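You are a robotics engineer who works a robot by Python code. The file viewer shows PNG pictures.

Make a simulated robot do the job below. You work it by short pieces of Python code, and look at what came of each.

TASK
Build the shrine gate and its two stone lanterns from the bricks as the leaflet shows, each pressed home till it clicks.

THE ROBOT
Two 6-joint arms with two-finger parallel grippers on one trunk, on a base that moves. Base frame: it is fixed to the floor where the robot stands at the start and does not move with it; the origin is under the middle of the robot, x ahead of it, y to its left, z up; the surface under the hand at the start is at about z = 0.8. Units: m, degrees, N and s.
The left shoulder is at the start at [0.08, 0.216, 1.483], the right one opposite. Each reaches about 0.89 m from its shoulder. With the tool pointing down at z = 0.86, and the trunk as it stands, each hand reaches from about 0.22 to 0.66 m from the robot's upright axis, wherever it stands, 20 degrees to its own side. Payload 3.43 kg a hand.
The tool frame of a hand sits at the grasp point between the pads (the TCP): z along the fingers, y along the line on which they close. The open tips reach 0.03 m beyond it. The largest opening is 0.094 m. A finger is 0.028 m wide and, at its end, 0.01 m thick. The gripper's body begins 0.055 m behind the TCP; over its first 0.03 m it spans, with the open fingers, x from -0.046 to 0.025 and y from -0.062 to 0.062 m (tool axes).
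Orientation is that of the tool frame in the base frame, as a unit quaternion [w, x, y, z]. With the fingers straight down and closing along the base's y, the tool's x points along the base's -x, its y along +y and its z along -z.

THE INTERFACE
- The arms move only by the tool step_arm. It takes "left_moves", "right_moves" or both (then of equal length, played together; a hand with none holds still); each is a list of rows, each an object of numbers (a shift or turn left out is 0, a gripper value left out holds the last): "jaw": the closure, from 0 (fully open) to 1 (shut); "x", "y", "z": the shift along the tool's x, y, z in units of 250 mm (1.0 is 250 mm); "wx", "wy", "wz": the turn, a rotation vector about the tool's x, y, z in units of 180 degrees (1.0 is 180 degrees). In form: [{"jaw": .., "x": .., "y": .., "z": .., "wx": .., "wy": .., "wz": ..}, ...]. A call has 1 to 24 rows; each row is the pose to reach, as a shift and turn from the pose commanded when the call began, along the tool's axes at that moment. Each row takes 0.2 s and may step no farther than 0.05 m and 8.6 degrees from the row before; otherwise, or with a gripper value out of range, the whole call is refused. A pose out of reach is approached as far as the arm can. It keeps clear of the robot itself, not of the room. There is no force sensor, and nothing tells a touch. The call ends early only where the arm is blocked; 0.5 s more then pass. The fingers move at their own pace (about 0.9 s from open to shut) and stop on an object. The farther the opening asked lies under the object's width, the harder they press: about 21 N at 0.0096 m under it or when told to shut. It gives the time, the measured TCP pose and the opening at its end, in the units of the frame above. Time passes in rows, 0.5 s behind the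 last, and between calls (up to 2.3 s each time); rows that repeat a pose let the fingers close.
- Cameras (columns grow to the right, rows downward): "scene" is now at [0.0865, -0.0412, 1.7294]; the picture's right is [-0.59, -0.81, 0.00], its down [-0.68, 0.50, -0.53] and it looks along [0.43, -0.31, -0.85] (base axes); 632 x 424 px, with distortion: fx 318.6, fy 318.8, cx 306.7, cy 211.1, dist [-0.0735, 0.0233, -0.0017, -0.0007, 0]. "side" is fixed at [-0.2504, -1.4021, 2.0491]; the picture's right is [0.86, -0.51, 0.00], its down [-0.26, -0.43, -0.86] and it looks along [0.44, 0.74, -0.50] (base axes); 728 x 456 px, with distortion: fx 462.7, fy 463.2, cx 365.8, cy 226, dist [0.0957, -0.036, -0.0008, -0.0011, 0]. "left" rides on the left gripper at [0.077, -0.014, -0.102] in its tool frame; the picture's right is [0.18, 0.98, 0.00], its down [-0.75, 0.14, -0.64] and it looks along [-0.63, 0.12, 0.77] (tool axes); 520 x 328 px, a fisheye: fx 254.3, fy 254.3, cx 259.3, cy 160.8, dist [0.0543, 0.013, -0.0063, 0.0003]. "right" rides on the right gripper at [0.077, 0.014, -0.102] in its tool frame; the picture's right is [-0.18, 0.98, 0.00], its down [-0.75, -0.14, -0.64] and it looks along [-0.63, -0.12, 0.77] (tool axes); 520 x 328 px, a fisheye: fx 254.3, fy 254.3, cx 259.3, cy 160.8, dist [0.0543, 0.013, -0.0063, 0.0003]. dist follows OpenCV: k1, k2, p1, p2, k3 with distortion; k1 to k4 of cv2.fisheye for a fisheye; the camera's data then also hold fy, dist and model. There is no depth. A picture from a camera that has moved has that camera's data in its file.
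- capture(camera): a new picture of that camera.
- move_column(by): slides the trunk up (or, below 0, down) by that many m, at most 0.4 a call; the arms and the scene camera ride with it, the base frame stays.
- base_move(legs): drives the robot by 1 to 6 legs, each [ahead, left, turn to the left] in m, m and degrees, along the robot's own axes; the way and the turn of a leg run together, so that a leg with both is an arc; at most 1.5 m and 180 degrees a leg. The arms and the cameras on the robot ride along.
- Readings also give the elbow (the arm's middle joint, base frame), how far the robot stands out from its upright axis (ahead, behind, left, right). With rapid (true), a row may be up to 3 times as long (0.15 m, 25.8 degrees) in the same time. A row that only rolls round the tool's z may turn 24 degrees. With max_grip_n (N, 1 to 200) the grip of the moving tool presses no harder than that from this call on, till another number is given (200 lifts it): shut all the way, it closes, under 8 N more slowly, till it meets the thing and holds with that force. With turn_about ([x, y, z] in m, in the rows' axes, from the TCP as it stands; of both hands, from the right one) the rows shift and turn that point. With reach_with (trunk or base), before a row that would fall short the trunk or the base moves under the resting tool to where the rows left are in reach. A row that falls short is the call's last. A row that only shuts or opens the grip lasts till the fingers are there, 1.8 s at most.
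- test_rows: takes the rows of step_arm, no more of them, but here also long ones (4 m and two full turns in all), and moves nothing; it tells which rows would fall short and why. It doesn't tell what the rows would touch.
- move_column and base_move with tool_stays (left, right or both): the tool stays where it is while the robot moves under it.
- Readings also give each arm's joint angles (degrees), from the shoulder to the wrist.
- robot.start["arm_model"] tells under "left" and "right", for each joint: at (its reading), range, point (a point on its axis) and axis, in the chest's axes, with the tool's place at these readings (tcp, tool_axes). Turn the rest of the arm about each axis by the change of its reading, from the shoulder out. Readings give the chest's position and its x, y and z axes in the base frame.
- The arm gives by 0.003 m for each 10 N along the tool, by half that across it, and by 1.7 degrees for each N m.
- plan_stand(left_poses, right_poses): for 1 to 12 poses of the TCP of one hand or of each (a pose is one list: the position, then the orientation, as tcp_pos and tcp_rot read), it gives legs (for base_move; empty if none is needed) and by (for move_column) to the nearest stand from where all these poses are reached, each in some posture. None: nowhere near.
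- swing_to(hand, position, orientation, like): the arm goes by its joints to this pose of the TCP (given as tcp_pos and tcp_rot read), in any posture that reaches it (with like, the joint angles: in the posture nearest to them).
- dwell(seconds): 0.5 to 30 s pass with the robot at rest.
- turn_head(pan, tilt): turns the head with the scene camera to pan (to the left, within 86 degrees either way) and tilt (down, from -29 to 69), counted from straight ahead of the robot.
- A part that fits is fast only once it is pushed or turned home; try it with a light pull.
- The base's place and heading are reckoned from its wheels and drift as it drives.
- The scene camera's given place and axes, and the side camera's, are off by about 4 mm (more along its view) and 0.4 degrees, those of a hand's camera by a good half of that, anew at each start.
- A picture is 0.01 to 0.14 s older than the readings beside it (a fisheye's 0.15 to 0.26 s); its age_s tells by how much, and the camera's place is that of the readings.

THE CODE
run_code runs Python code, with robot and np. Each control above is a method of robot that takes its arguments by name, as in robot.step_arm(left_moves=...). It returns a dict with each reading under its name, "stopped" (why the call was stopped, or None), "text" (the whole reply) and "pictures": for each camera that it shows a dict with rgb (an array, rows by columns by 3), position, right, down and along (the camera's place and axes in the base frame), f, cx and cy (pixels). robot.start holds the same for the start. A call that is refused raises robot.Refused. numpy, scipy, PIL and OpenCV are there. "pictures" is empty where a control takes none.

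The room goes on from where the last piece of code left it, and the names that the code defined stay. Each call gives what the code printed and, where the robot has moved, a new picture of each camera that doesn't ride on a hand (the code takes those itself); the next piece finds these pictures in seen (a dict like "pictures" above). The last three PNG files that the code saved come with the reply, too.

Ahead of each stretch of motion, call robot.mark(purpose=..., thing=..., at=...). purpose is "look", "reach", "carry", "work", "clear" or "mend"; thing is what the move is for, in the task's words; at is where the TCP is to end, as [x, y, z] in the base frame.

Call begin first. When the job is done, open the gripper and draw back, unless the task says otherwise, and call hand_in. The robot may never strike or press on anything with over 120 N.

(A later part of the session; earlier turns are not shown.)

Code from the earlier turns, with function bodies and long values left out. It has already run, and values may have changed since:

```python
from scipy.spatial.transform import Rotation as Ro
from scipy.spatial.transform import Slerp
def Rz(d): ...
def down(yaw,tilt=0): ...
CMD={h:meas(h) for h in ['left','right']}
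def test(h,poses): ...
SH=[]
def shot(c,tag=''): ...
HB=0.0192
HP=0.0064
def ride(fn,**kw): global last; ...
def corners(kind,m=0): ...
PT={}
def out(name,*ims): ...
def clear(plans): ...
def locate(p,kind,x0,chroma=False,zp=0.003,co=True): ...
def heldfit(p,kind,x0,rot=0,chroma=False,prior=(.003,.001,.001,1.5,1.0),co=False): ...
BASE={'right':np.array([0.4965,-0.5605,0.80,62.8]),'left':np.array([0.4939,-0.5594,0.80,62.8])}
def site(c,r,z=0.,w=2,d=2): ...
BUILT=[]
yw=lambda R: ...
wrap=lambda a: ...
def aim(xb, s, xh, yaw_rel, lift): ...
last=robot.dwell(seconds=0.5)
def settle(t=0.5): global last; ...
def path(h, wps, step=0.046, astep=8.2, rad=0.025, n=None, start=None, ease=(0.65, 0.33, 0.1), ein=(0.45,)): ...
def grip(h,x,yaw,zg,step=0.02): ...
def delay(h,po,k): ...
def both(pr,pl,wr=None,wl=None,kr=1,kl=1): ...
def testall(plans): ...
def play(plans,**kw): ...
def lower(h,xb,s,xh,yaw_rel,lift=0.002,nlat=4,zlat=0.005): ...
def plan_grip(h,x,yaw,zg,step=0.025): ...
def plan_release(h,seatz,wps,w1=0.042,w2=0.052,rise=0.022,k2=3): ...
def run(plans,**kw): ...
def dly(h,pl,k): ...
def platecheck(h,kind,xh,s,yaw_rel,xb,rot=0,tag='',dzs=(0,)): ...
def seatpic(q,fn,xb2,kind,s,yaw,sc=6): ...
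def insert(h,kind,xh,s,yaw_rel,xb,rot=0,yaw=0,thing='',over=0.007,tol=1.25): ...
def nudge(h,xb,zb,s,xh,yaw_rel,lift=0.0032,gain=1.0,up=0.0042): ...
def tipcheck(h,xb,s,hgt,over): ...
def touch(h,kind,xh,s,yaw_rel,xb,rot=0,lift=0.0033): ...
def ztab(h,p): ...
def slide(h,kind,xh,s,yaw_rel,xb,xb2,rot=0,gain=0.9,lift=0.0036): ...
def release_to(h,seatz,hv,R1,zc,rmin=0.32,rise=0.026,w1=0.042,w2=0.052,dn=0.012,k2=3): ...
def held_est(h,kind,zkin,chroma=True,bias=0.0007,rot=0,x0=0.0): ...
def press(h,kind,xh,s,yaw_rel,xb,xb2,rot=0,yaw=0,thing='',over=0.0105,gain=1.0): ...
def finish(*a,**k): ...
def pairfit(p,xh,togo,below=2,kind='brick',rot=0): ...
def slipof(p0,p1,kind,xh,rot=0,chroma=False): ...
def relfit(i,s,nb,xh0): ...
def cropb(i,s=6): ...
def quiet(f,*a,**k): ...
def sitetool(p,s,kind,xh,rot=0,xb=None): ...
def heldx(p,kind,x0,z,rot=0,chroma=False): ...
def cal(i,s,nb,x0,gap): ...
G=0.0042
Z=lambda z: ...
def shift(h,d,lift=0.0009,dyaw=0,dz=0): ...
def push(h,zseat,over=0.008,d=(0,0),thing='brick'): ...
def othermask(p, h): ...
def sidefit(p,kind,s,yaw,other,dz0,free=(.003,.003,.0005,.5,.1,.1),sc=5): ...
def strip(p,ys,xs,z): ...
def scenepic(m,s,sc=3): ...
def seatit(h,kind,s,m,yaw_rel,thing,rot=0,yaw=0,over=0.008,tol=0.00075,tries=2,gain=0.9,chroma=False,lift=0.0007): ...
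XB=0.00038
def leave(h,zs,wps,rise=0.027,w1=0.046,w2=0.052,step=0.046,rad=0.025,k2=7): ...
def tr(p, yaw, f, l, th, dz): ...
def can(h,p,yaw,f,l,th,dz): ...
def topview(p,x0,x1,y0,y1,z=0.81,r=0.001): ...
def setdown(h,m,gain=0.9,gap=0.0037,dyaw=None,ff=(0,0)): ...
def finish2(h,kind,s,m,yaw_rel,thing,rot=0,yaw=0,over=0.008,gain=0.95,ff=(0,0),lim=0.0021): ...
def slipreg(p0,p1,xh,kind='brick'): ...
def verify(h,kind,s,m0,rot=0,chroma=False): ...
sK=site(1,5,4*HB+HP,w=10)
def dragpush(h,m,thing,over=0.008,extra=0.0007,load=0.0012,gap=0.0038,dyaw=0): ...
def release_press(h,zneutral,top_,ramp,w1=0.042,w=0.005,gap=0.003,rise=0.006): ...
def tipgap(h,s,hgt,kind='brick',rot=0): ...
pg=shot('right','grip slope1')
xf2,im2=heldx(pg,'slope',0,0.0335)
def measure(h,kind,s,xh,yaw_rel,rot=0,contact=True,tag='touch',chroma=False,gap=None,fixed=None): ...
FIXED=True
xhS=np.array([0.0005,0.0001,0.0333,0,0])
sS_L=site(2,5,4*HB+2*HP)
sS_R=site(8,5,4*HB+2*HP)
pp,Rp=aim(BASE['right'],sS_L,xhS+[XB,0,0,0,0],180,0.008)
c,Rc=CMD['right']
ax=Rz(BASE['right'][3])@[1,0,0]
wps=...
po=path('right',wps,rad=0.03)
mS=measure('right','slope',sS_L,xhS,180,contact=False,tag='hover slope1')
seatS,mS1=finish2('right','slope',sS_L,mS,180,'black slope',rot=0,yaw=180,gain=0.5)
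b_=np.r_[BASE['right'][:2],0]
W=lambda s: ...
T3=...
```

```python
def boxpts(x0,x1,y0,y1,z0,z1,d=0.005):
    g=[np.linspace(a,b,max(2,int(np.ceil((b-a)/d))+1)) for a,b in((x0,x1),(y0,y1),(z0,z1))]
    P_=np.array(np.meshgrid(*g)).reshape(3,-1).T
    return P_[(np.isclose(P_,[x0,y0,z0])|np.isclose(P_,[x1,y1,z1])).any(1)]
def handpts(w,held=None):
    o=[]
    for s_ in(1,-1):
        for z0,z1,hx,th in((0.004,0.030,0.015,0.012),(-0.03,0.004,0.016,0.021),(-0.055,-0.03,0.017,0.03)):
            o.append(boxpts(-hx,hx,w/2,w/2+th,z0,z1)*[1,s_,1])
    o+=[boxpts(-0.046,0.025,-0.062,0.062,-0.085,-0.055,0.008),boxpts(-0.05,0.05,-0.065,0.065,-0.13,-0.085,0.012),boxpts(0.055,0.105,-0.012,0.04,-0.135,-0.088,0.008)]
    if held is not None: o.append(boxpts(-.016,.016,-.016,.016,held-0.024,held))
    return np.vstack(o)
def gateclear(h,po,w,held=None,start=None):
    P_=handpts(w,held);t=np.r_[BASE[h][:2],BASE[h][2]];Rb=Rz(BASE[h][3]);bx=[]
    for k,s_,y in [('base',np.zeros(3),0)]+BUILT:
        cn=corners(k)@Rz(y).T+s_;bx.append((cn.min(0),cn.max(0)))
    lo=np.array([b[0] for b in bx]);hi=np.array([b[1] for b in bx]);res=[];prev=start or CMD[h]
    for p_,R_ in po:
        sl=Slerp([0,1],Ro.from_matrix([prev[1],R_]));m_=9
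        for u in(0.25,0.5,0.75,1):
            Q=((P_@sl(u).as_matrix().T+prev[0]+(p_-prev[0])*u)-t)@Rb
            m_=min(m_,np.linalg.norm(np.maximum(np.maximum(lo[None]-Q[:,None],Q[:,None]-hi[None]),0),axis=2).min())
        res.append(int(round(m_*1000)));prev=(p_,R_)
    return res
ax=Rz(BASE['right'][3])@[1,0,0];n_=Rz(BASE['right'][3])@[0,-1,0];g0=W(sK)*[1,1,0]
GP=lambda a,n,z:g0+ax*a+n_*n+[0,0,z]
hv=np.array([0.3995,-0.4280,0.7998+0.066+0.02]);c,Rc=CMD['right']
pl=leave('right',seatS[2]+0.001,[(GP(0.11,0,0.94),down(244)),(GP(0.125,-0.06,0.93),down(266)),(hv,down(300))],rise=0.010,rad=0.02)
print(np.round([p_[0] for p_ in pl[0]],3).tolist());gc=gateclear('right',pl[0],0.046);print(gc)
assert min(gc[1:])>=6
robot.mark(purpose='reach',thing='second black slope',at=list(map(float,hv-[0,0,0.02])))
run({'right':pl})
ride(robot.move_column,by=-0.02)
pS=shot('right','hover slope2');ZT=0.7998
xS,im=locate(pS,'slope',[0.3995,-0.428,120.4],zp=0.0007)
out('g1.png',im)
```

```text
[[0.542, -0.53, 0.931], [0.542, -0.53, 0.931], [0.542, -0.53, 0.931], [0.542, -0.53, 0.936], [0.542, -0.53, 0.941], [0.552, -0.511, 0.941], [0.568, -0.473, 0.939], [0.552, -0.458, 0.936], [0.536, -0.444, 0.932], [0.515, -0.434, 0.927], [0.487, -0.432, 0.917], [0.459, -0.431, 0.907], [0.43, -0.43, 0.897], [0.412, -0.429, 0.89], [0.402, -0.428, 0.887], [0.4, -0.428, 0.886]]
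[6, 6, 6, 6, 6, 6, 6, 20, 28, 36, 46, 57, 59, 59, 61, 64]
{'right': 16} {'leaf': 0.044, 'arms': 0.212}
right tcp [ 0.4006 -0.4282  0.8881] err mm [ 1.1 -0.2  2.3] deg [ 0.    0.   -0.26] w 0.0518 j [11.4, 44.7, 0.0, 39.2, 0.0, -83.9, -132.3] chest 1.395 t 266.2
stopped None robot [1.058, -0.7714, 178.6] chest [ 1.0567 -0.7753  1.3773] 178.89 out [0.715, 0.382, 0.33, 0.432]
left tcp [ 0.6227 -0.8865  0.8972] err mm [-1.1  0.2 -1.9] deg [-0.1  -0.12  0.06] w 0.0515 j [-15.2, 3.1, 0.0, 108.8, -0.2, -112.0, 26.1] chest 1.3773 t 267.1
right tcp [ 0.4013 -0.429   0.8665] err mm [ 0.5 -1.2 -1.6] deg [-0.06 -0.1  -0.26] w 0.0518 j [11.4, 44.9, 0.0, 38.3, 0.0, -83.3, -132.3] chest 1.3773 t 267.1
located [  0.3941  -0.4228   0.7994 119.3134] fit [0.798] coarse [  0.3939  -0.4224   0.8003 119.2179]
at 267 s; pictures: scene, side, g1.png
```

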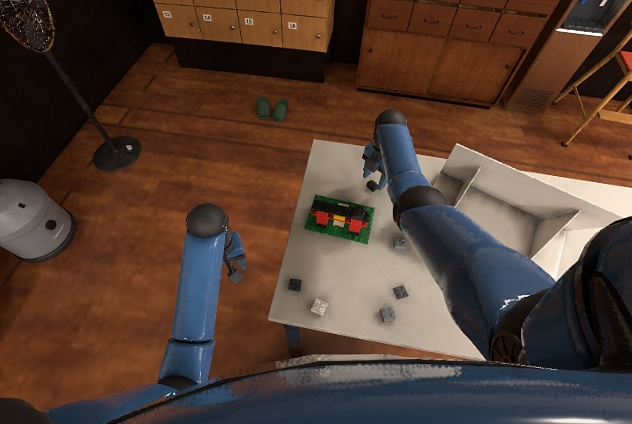

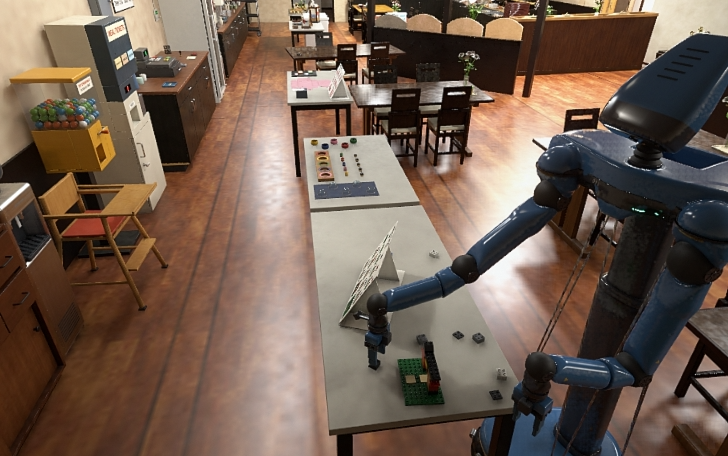

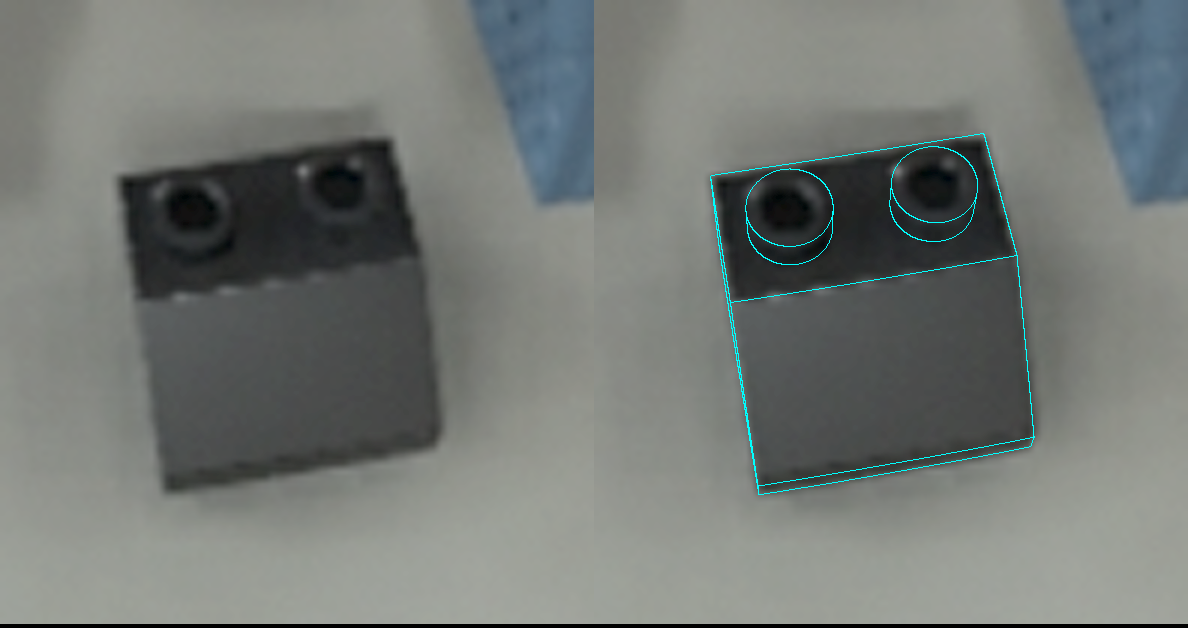

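```python
CMD['right']=(np.array([0.3995,-0.4280,0.8658]),down(300))
pS=shot('right','hover slope2');ZT=0.799
xS,im=locate(pS,'slope',[0.393,-0.423,119.3],zp=0.0007)
zg=0.7993+0.0335
pl=plan_grip('right',xS,xS[3]+180,zg);t=test('right',pl[0]);print(t)
assert 'every row' in t
robot.mark(purpose='reach',thing='second black slope',at=[float(xS[0]),float(xS[1]),zg])
play({'right':pl})
pg=shot('right','grip slope2')
xf,im=heldfit(pg,'slope',[0,0,0.0335,0,0],180,prior=(.004,.0005,.002,0.3,0.3))
xf2,im2=heldx(pg,'slope',0,0.0335,180);print(xf2*[1000,1000,1000,1,1])
out('g1.png',im,im2)
```

```text
located [  0.3928  -0.4229   0.7972 119.3239] fit [0.797] coarse [  0.3926  -0.4225   0.7981 119.2241]
right hand would fall short: row 4, 5, 6, 7, 8 (row 4: the arm is stretched; short by 0.004 m and 0.0 degrees; the last pose is in reach with the trunk moved by -0.15 m; with reach_with the robot looks for a place from which the rows are in reach)
Traceback (most recent call last):
  File "code150", line 6, in <module>
    assert 'every row' in t
           ^^^^^^^^^^^^^^^^
AssertionError
at 267 s; pictures: scene, side
```

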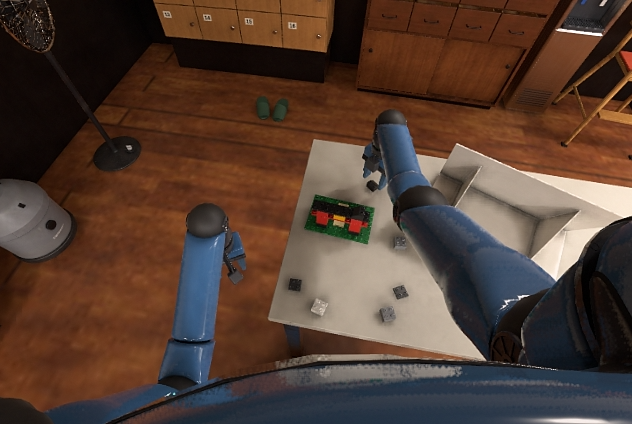

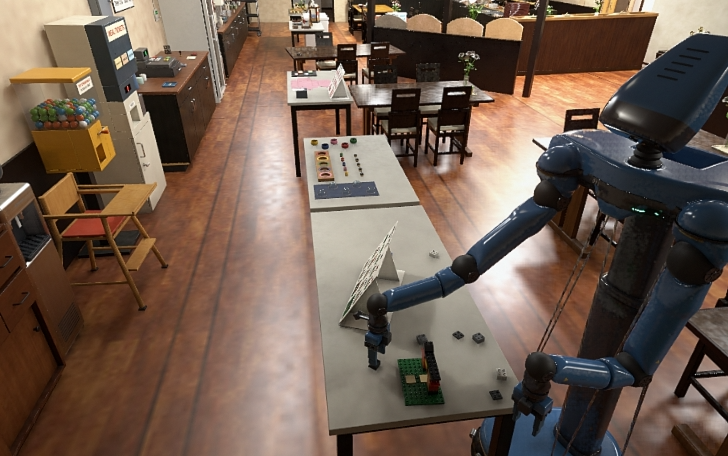

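```python
r1=can('right',[xS[0],xS[1],0.832],299.3,0,0,0,-0.010)
c,Rc=CMD['right']
po=path('right',[(np.array([0.40,-0.52,0.93]),down(270)),(GP(-0.05,-0.07,0.953),down(245)),(GP(-0.048,0,0.953),down(243))]);r2=test('right',po);print(r1,r2)
assert r1=='ok' and 'every row' in r2
robot.mark(purpose='reach',thing='second black slope',at=[float(xS[0]),float(xS[1]),zg])
ride(robot.move_column,by=-0.010);CMD['right']=(c-[0,0,0.010],Rc)
zg=0.7990+0.0335
play({'right':plan_grip('right',xS,xS[3]+180,zg)})
pg=shot('right','grip slope2')
xf,im=heldfit(pg,'slope',[0,0,0.0335,0,0],180,prior=(.004,.0005,.002,0.3,0.3))
xf2,im2=heldx(pg,'slope',0,0.0335,180);print(xf2*[1000,1000,1000,1,1])
out('g1.png',im,im2)
```

```text
ok every row is in reach
stopped None robot [1.058, -0.7714, 178.6] chest [ 1.0558 -0.7731  1.3664] 178.88 out [0.716, 0.382, 0.33, 0.432]
left tcp [ 0.6219 -0.8861  0.8867] err mm [-0.9 -1.6 -1.5] deg [-0.1  -0.12  0.06] w 0.0515 j [-15.2, 3.2, 0.0, 109.0, -0.2, -112.2, 26.1] chest 1.3664 t 267.9
right tcp [ 0.4009 -0.4286  0.8567] err mm [ 2.3 -2.9  1.8] deg [-0.06 -0.1  -0.25] w 0.0518 j [11.4, 44.9, 0.0, 38.7, 0.1, -83.6, -132.3] chest 1.3664 t 267.9
right tcp [ 0.394  -0.4252  0.8332] err mm [ 1.2 -2.3  0.7] deg [ 0.    0.   -0.09] w 0.0309 j [11.6, 54.1, 0.0, 16.3, 0.0, -70.4, -132.0] chest 1.3643 t 270.9
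held mm [ 0.0796  0.1172 35.5273] deg [-0.1685 -0.2136] fit [0.663]
[ 1.1171  0.3175 33.5081 -0.1229 -0.0229]
at 271 s; pictures: scene, side, g1.png
```

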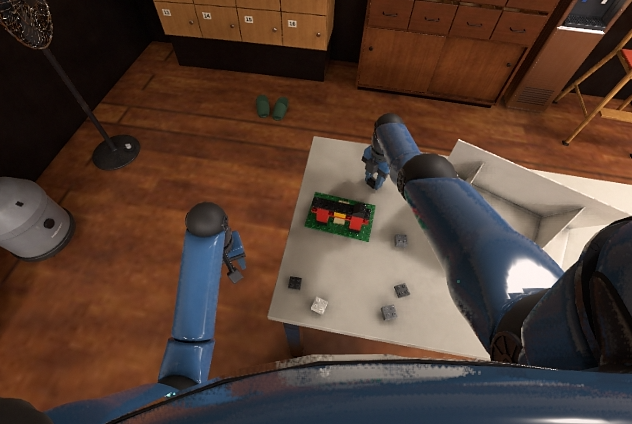

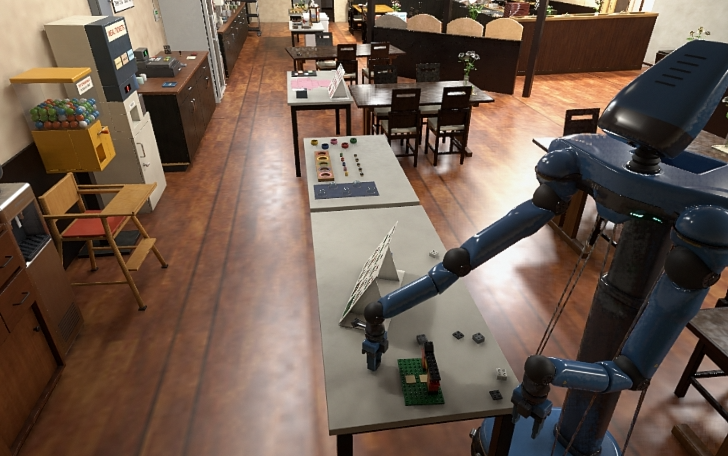

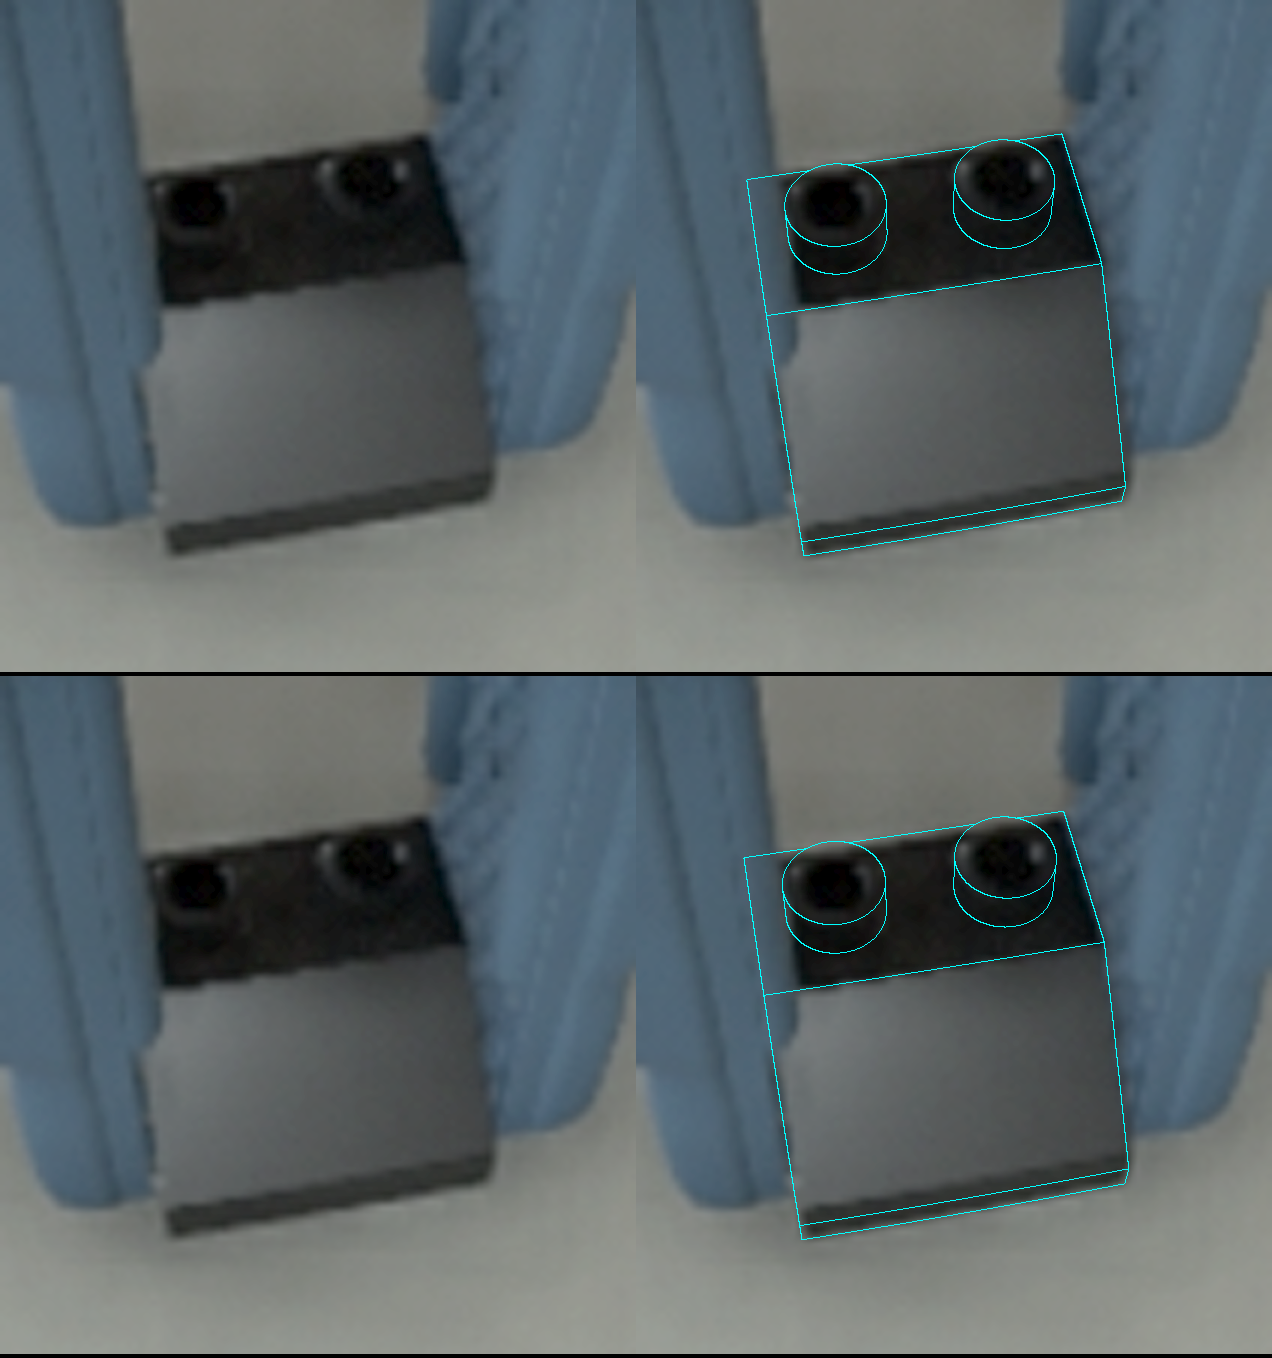

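```python
xhS=np.array([0.0007,0.0001,0.0343,0,0])
BASE['right']=np.r_[0.5*(mS1['xb'][:2]+mS['xb'][:2]),0.7996,mS1['xb'][3]];print(BASE['right'])
pp,Rp=aim(BASE['right'],sS_R,xhS+[XB,0,0,0,0],180,0.008);print(pp)
c,Rc=CMD['right']
wps=[(c+[0.003,0,0.03],Rc),(np.array([0.405,-0.50,0.915]),down(272)),(pp-n_*0.075+[0,0,0.005],down(246)),(pp-n_*0.04+[0,0,0.005],Rp),(pp+[0,0,0.004],Rp),(pp,Rp)]
po=path('right',wps,rad=0.03);gc=gateclear('right',po,0.031,held=0.0343);print(gc);assert min(gc)>=3
robot.mark(purpose='carry',thing='second black slope',at=list(map(float,pp)))
run({'right':(po,None)});settle()
mS=measure('right','slope',sS_R,xhS,180,rot=180,contact=False,tag='hover slope2')
out('g1.png',mS['im'],scenepic(mS,sS_R))
```

```text
[ 0.4924 -0.5585  0.7996 62.605 ]
[ 0.4981 -0.6167  0.9379]
[57, 55, 56, 59, 66, 64, 52, 37, 13, 8, 5, 3]
{'right': 12} {'leaf': 0.112, 'arms': 0.141}
right tcp [ 0.5004 -0.6177  0.9405] err mm [ 2.3 -1.   2.6] deg [-0.2  -0.12  0.17] w 0.0309 j [-8.4, 23.8, 0.0, 90.9, 0.3, -114.8, -55.3] chest 1.3642 t 273.7
hover slope2 site [ 3.23 -2.71 43.56] held [ 0.7  0.1 34.3] (fit [1.03 0.07] -0.15 ) TO GO [ 2.15 -2.81  9.26] yaw 0.48 tilt [0.32 0.02]
at 274 s; pictures: scene, side, g1.png
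```

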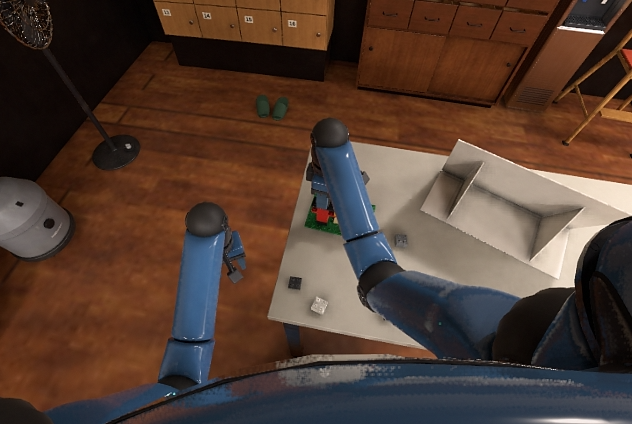

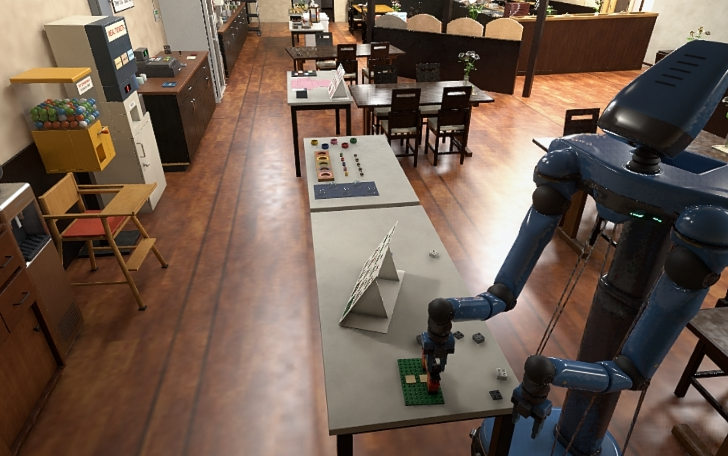

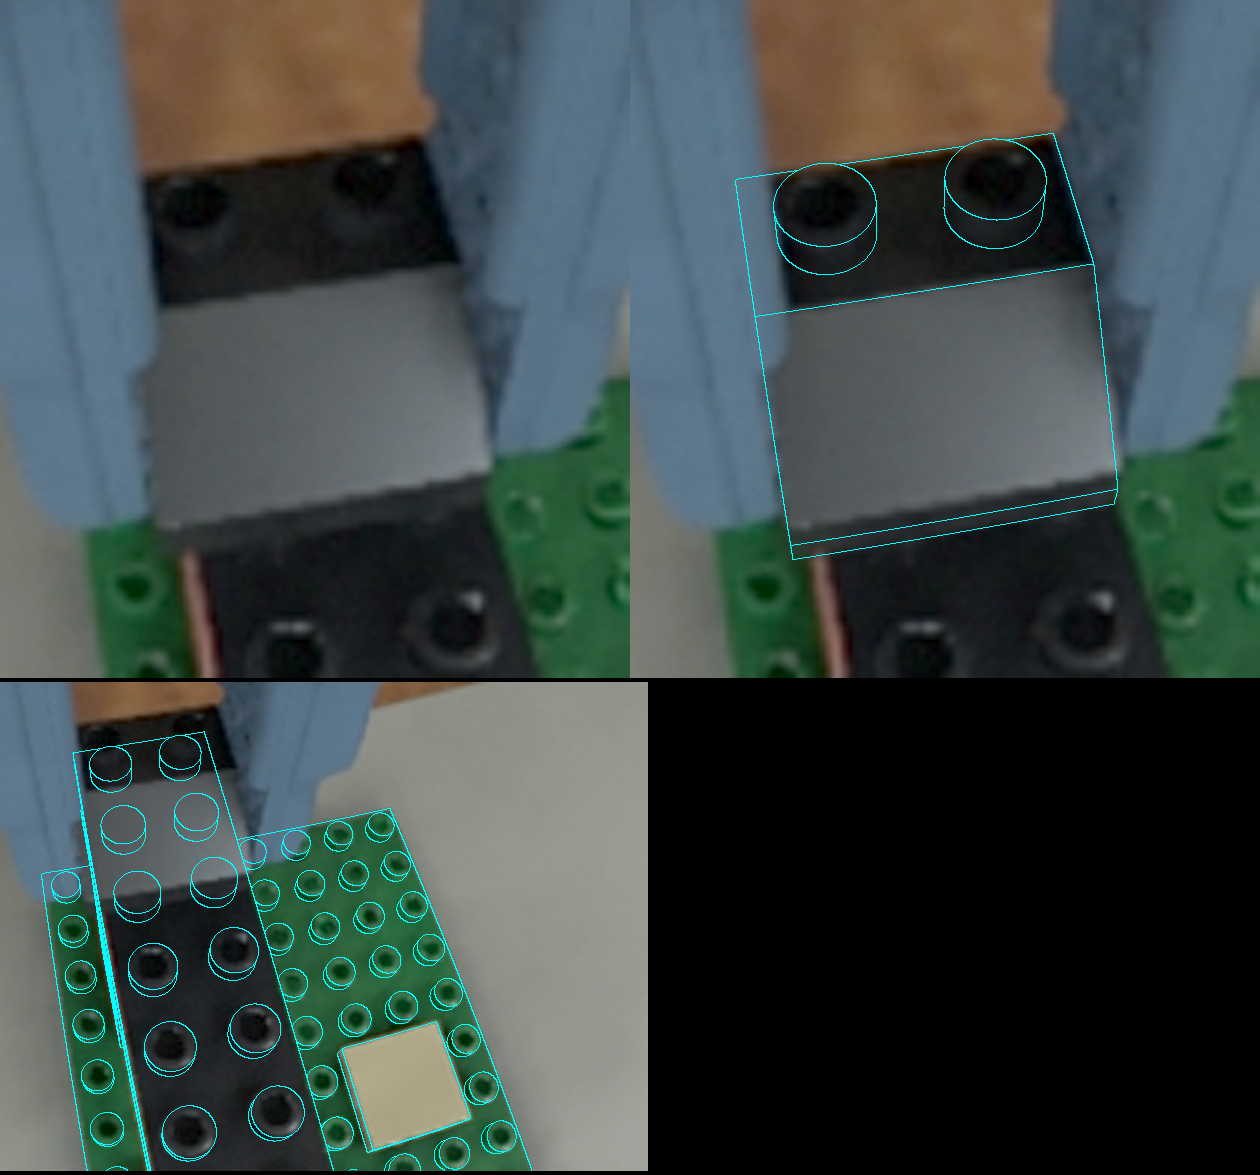

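```python
mS['xh'][0]=0.0008
seatS,mS1=finish2('right','slope',sS_R,mS,180,'second black slope',rot=180,yaw=0,gain=0.85)
```

```text
right tcp [ 0.5001 -0.6148  0.9349] err mm [ 3.3 -0.7  2.6] deg [-0.2  -0.12 -0.31] w 0.0309 j [-7.9, 23.7, 0.0, 89.9, 0.3, -113.7, -55.8] chest 1.3642 t 276.0
touch site [ 0.46  0.24 37.83] held [ 1.13  0.1  33.63] (fit [1.5  0.21] -0.09 ) TO GO [-1.05  0.14  4.2 ] yaw 0.51 tilt [0.34 0.02]
right tcp [ 0.4981 -0.6167  0.9296] err mm [ 1.6 -1.6  9.1] deg [0.23 0.28 0.16] w 0.0309 j [-8.2, 23.7, 0.0, 88.9, -0.2, -112.4, -56.2] chest 1.3635 t 277.9
slip by the studs 0.4 mm (match 0.92)
hand down by picture 3.9, by reading 5.3; PART DOWN 3.5 mm; sideways [ 1.3  -0.01]
at 278 s; pictures: scene, side, g1.png
```

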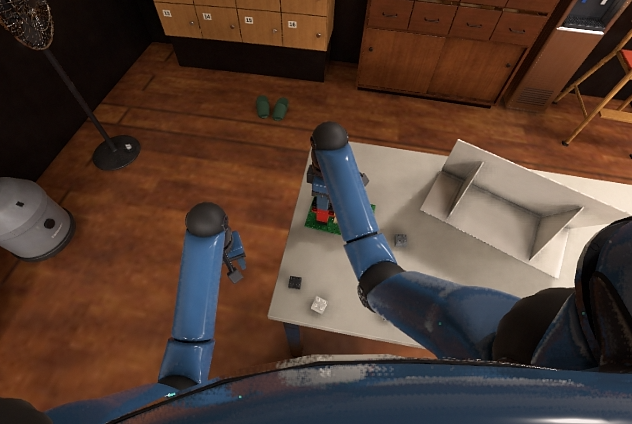

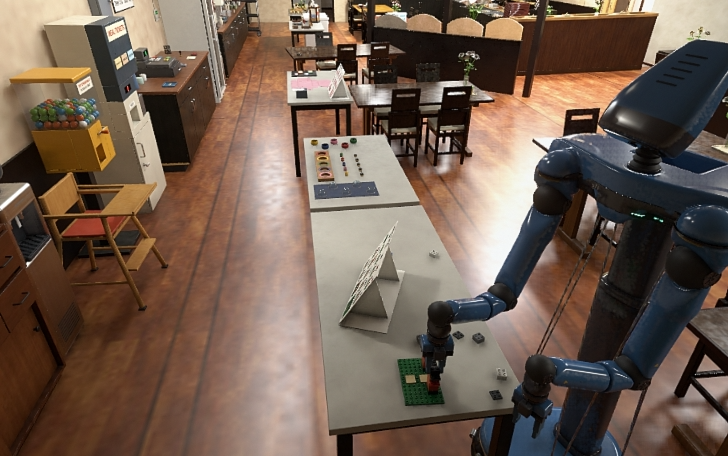

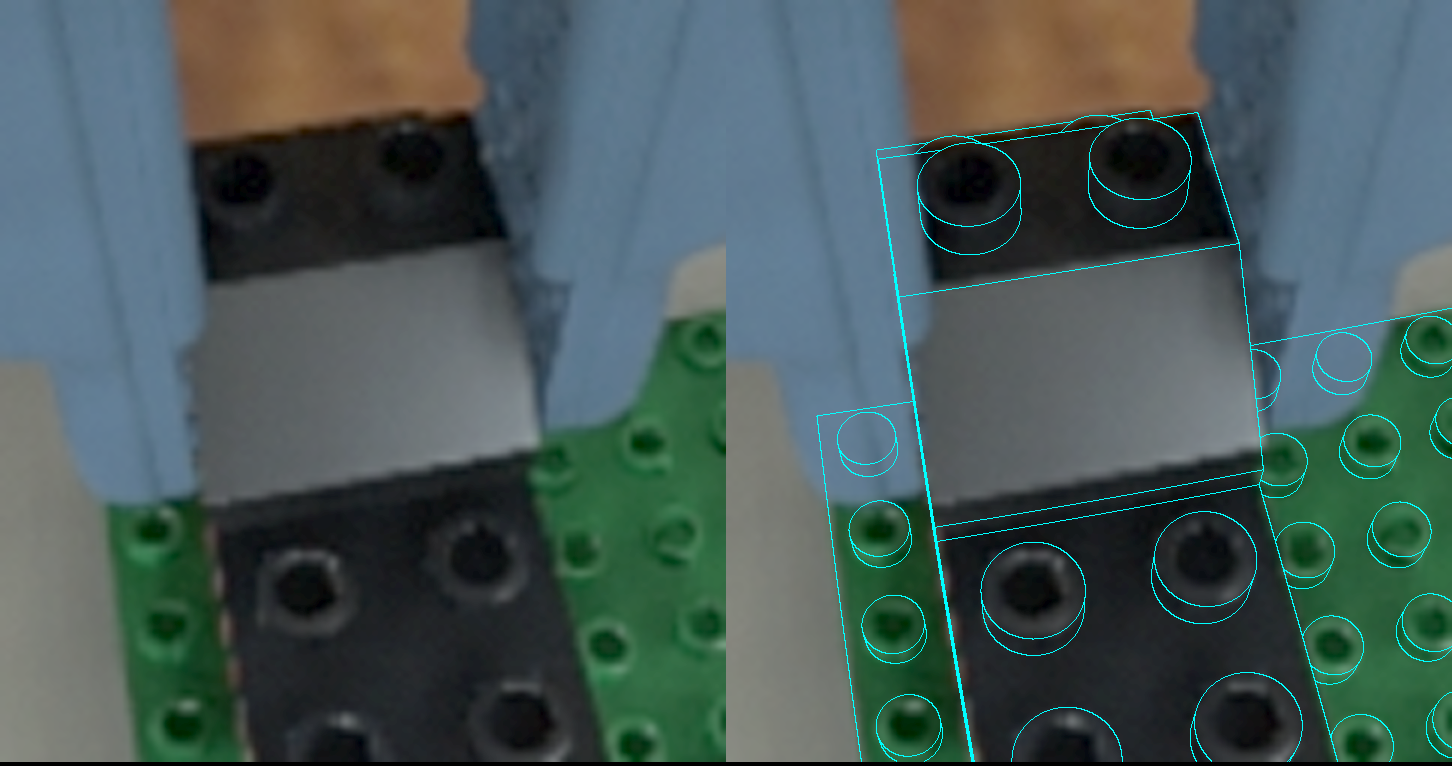

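```python
BUILT.append(('slope',sS_R,0));BASE['right']=np.r_[mS1['xb'][:2],0.7990,mS1['xb'][3]];print(BASE['right'])
ZT=0.7966;ims=[]
for nm,kind,x0 in[('grayA','brick',[0.796,-0.506,80]),('darkA','plate',[0.748,-0.452,3.4])]:
    x,im=locate(SH[79],kind,x0,zp=0.0007);ims.append(im);PT[nm]=[kind,np.array([x[0]+0.0005,x[1]-0.0065,x[3]])]
ZT=0.7985;x,im=locate(SH[83],'brick',[0.6113,-0.4119,63],zp=0.0007);ims.append(im);PT['grayB']=['brick',np.array([x[0]-0.002,x[1]-0.002,x[3]])]
out('g1.png',*ims)
print({k:PT[k][1] for k in('grayA','grayB','darkA')})
```

```text
[ 0.4899 -0.5566  0.799  63.593 ]
located [ 0.7989 -0.5052  0.7975 88.5207] fit [0.697] coarse [ 0.7988 -0.5053  0.7973 88.4391]
located [ 0.7489 -0.4517  0.7963  5.2932] fit [0.785] coarse [ 0.7484 -0.4506  0.7989  5.0419]
located [ 0.6093 -0.4128  0.7993 77.7419] fit [0.087] coarse [ 0.608  -0.4131  0.7992 82.6584]
{'grayA': array([ 0.7994, -0.5117, 88.5207]), 'grayB': array([ 0.6073, -0.4148, 77.7419]), 'darkA': array([ 0.7494, -0.4582,  5.2932])}
at 278 s; pictures: g1.png
```

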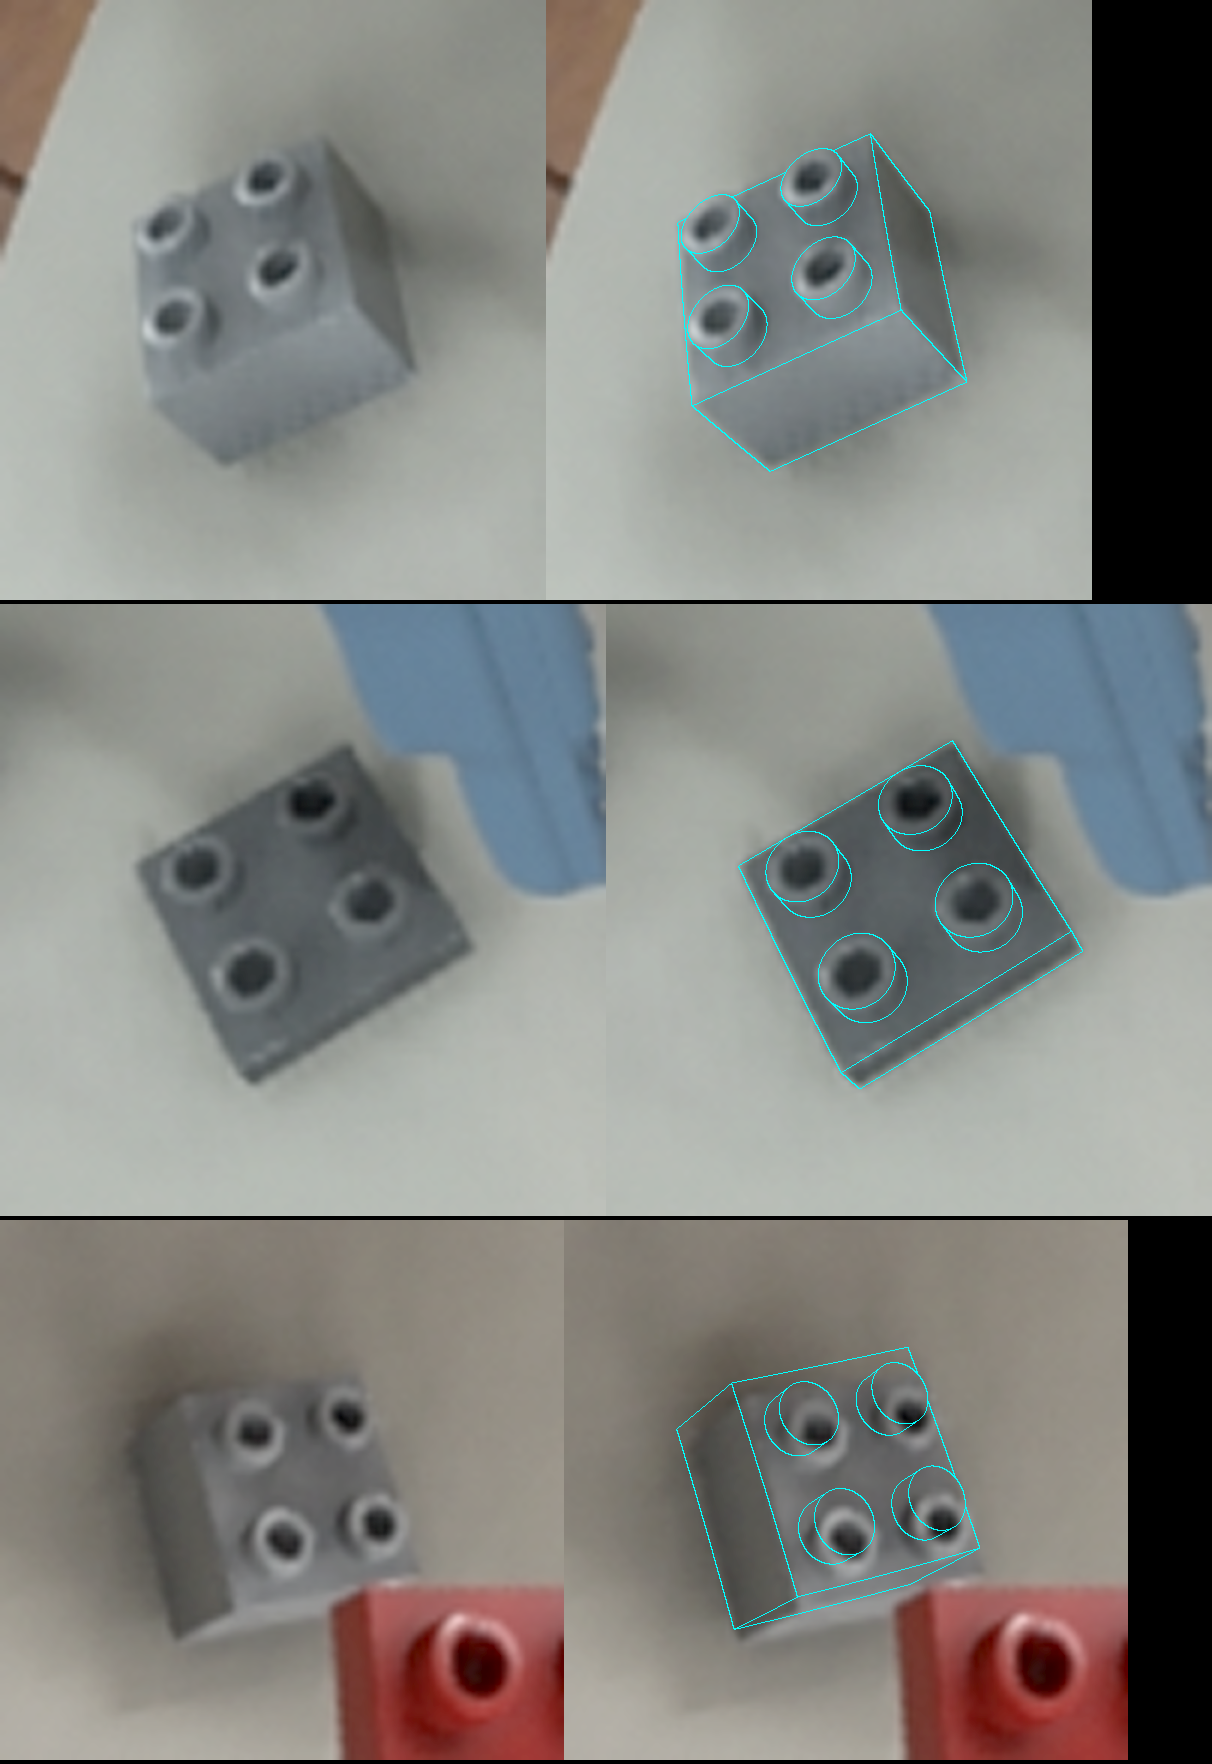

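```python
BASE['right']=np.array([0.4905,-0.5572,0.7990,63.1]);PT['grayB'][1]=np.array([0.6095,-0.4145,75.])
def frame():
    global ax,n_,g0,b_
    b_=np.r_[BASE['right'][:2],0];Rb=Rz(BASE['right'][3]);ax=Rb@[1,0,0];n_=Rb@[0,-1,0];g0=(b_+Rb@sK)*[1,1,0]
frame();W=lambda s:b_+Rz(BASE['right'][3])@s
hv=np.array([0.7985,-0.5115,0.7995+0.066])
pl=leave('right',seatS[2]+0.0005,[(GP(-0.108,0,0.936),down(243)),(GP(-0.108,0.06,0.918),down(247)),(np.array([0.74,-0.565,0.88]),down(263)),(hv,down(268.5))],rise=0.007,rad=0.025)
print(np.round([p_[0] for p_ in pl[0]],3).tolist());gc=gateclear('right',pl[0],0.046);print(gc)
assert min(gc[1:])>=4
robot.mark(purpose='reach',thing='gray brick',at=list(map(float,hv)))
run({'right':pl});settle()
pG=shot('right','hover grayA');ZT=0.7992
xG,im=locate(pG,'brick',[0.7985,-0.5115,88.5],zp=0.001)
out('g1.png',im)
```

```text
[[0.496, -0.615, 0.929], [0.496, -0.615, 0.929], [0.496, -0.615, 0.929], [0.496, -0.615, 0.933], [0.496, -0.615, 0.936], [0.487, -0.634, 0.936], [0.479, -0.672, 0.933], [0.516, -0.69, 0.921], [0.554, -0.677, 0.913], [0.59, -0.656, 0.906], [0.625, -0.634, 0.9], [0.661, -0.612, 0.894], [0.697, -0.591, 0.887], [0.733, -0.569, 0.881], [0.765, -0.542, 0.874], [0.785, -0.524, 0.869], [0.795, -0.514, 0.866], [0.798, -0.511, 0.865]]
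[7, 7, 7, 7, 7, 7, 5, 13, 9, 22, 39, 61, 74, 94, 120, 143, 158, 166]
{'right': 18} {'leaf': 0.242, 'arms': 0.065}
right tcp [ 0.7995 -0.5136  0.8668] err mm [ 1.  -2.1  1.3] deg [ 0.    0.   -0.12] w 0.0519 j [12.3, -26.6, 0.0, 132.1, 0.0, -105.5, -101.7] chest 1.3628 t 282.3
located [ 0.7982 -0.5093  0.7999 88.2912] fit [0.538] coarse [ 0.7996 -0.507   0.8014 80.1389]
at 283 s; pictures: scene, side, g1.png
```

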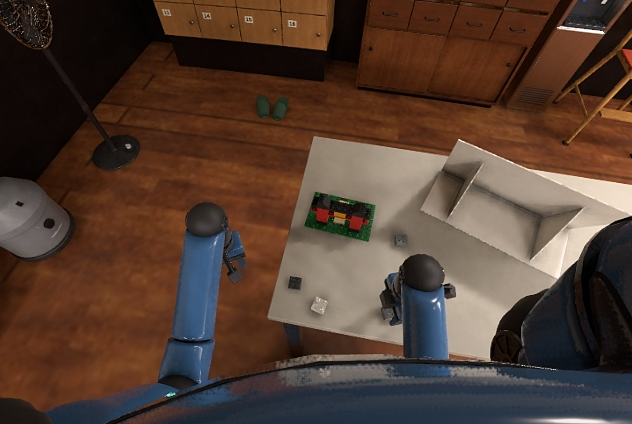

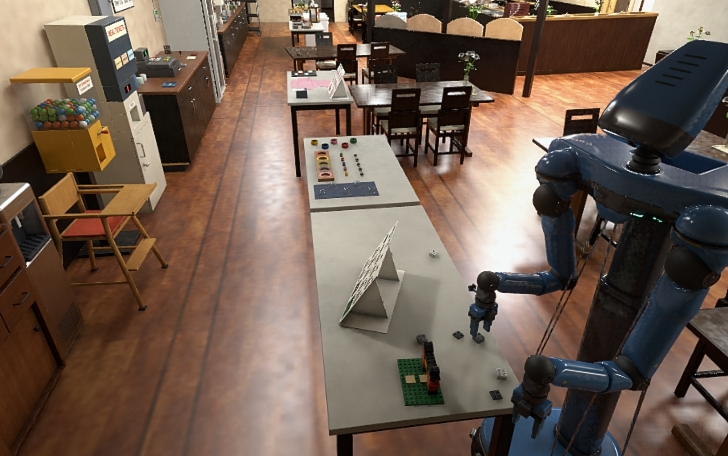

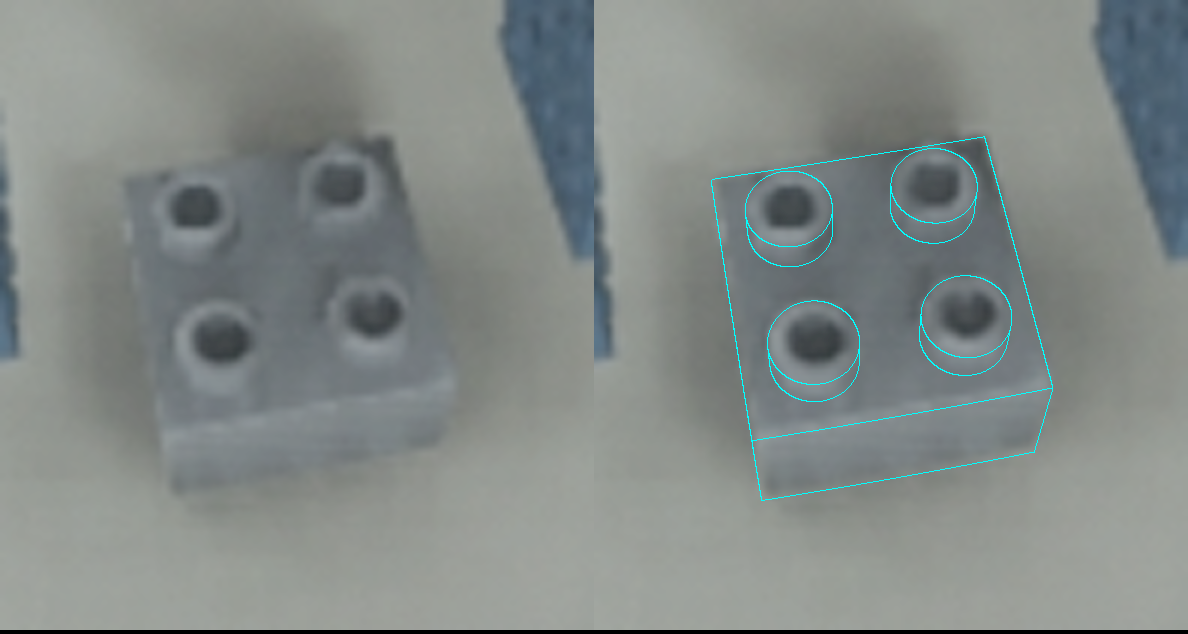

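```python
zg=0.7991+0.0378;xg=np.array([0.7982,-0.5098])
robot.mark(purpose='reach',thing='gray brick',at=[float(xg[0]),float(xg[1]),zg])
play({'right':plan_grip('right',xg,268.3,zg)})
pg=shot('right','grip grayA');zr=last['right_tcp_pos'][2]-0.8003
xf,im=heldfit(pg,'brick',[0,0,0.0378,0,0],0,prior=(.004,.0005,.002,0.3,0.1))
xf2,im2=heldx(pg,'brick',0,0.0378);print(zr,xf2*[1000,1000,1000,1,1])
out('g1.png',im,im2)
S10=site(10,0);S0=site(0,0)
xhG=np.array([xf2[0],0,0.0378,0,0])
pp,Rp=aim(BASE['right'],S10,xhG+[XB,0,0,0,0],270,0.008);print(pp,yw(Rp))
c,Rc=CMD['right']
wps=[(c+[0,0,0.032],Rc),(np.array([0.66,-0.62,0.882]),down(290)),(GP(-0.14,0.035,0.885),down(312)),(GP(-0.135,-0.045,0.878),down(326)),(pp+[0,0,0.012],Rp),(pp,Rp)]
po=path('right',wps,rad=0.04);print(np.round([p_[0] for p_ in po],3).tolist());print(gateclear('right',po,0.031,held=0.0378),clear({'right':po}),test('right',po))
```

```text
right tcp [ 0.8006 -0.5125  0.8397] err mm [ 2.4 -2.7  2.8] deg [-0.   -0.16 -0.08] w 0.0309 j [12.6, -27.3, 0.0, 127.4, -0.1, -100.2, -102.0] chest 1.3628 t 284.9
held mm [-2.1006 -0.0395 40.846 ] deg [ 0.0362 -0.0462] fit [0.4]
0.03939999999999999 [-0.1698  0.3012 37.8012 -0.0361  0.0044]
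[ 0.4117 -0.6069  0.8512] -26.899999999999967
[[0.797, -0.511, 0.856], [0.768, -0.534, 0.872], [0.734, -0.561, 0.875], [0.7, -0.588, 0.878], [0.666, -0.615, 0.881], [0.629, -0.637, 0.883], [0.591, -0.657, 0.883], [0.553, -0.677, 0.884], [0.514, -0.698, 0.885], [0.473, -0.703, 0.884], [0.436, -0.682, 0.88], [0.416, -0.646, 0.872], [0.413, -0.62, 0.864], [0.412, -0.609, 0.855], [0.412, -0.607, 0.851]]
[166, 138, 108, 84, 73, 56, 40, 37, 32, 15, 14, 7, 5, 7, 3] {'leaf': 0.269, 'arms': 0.076} every row is in reach
at 285 s; pictures: scene, side, g1.png
```

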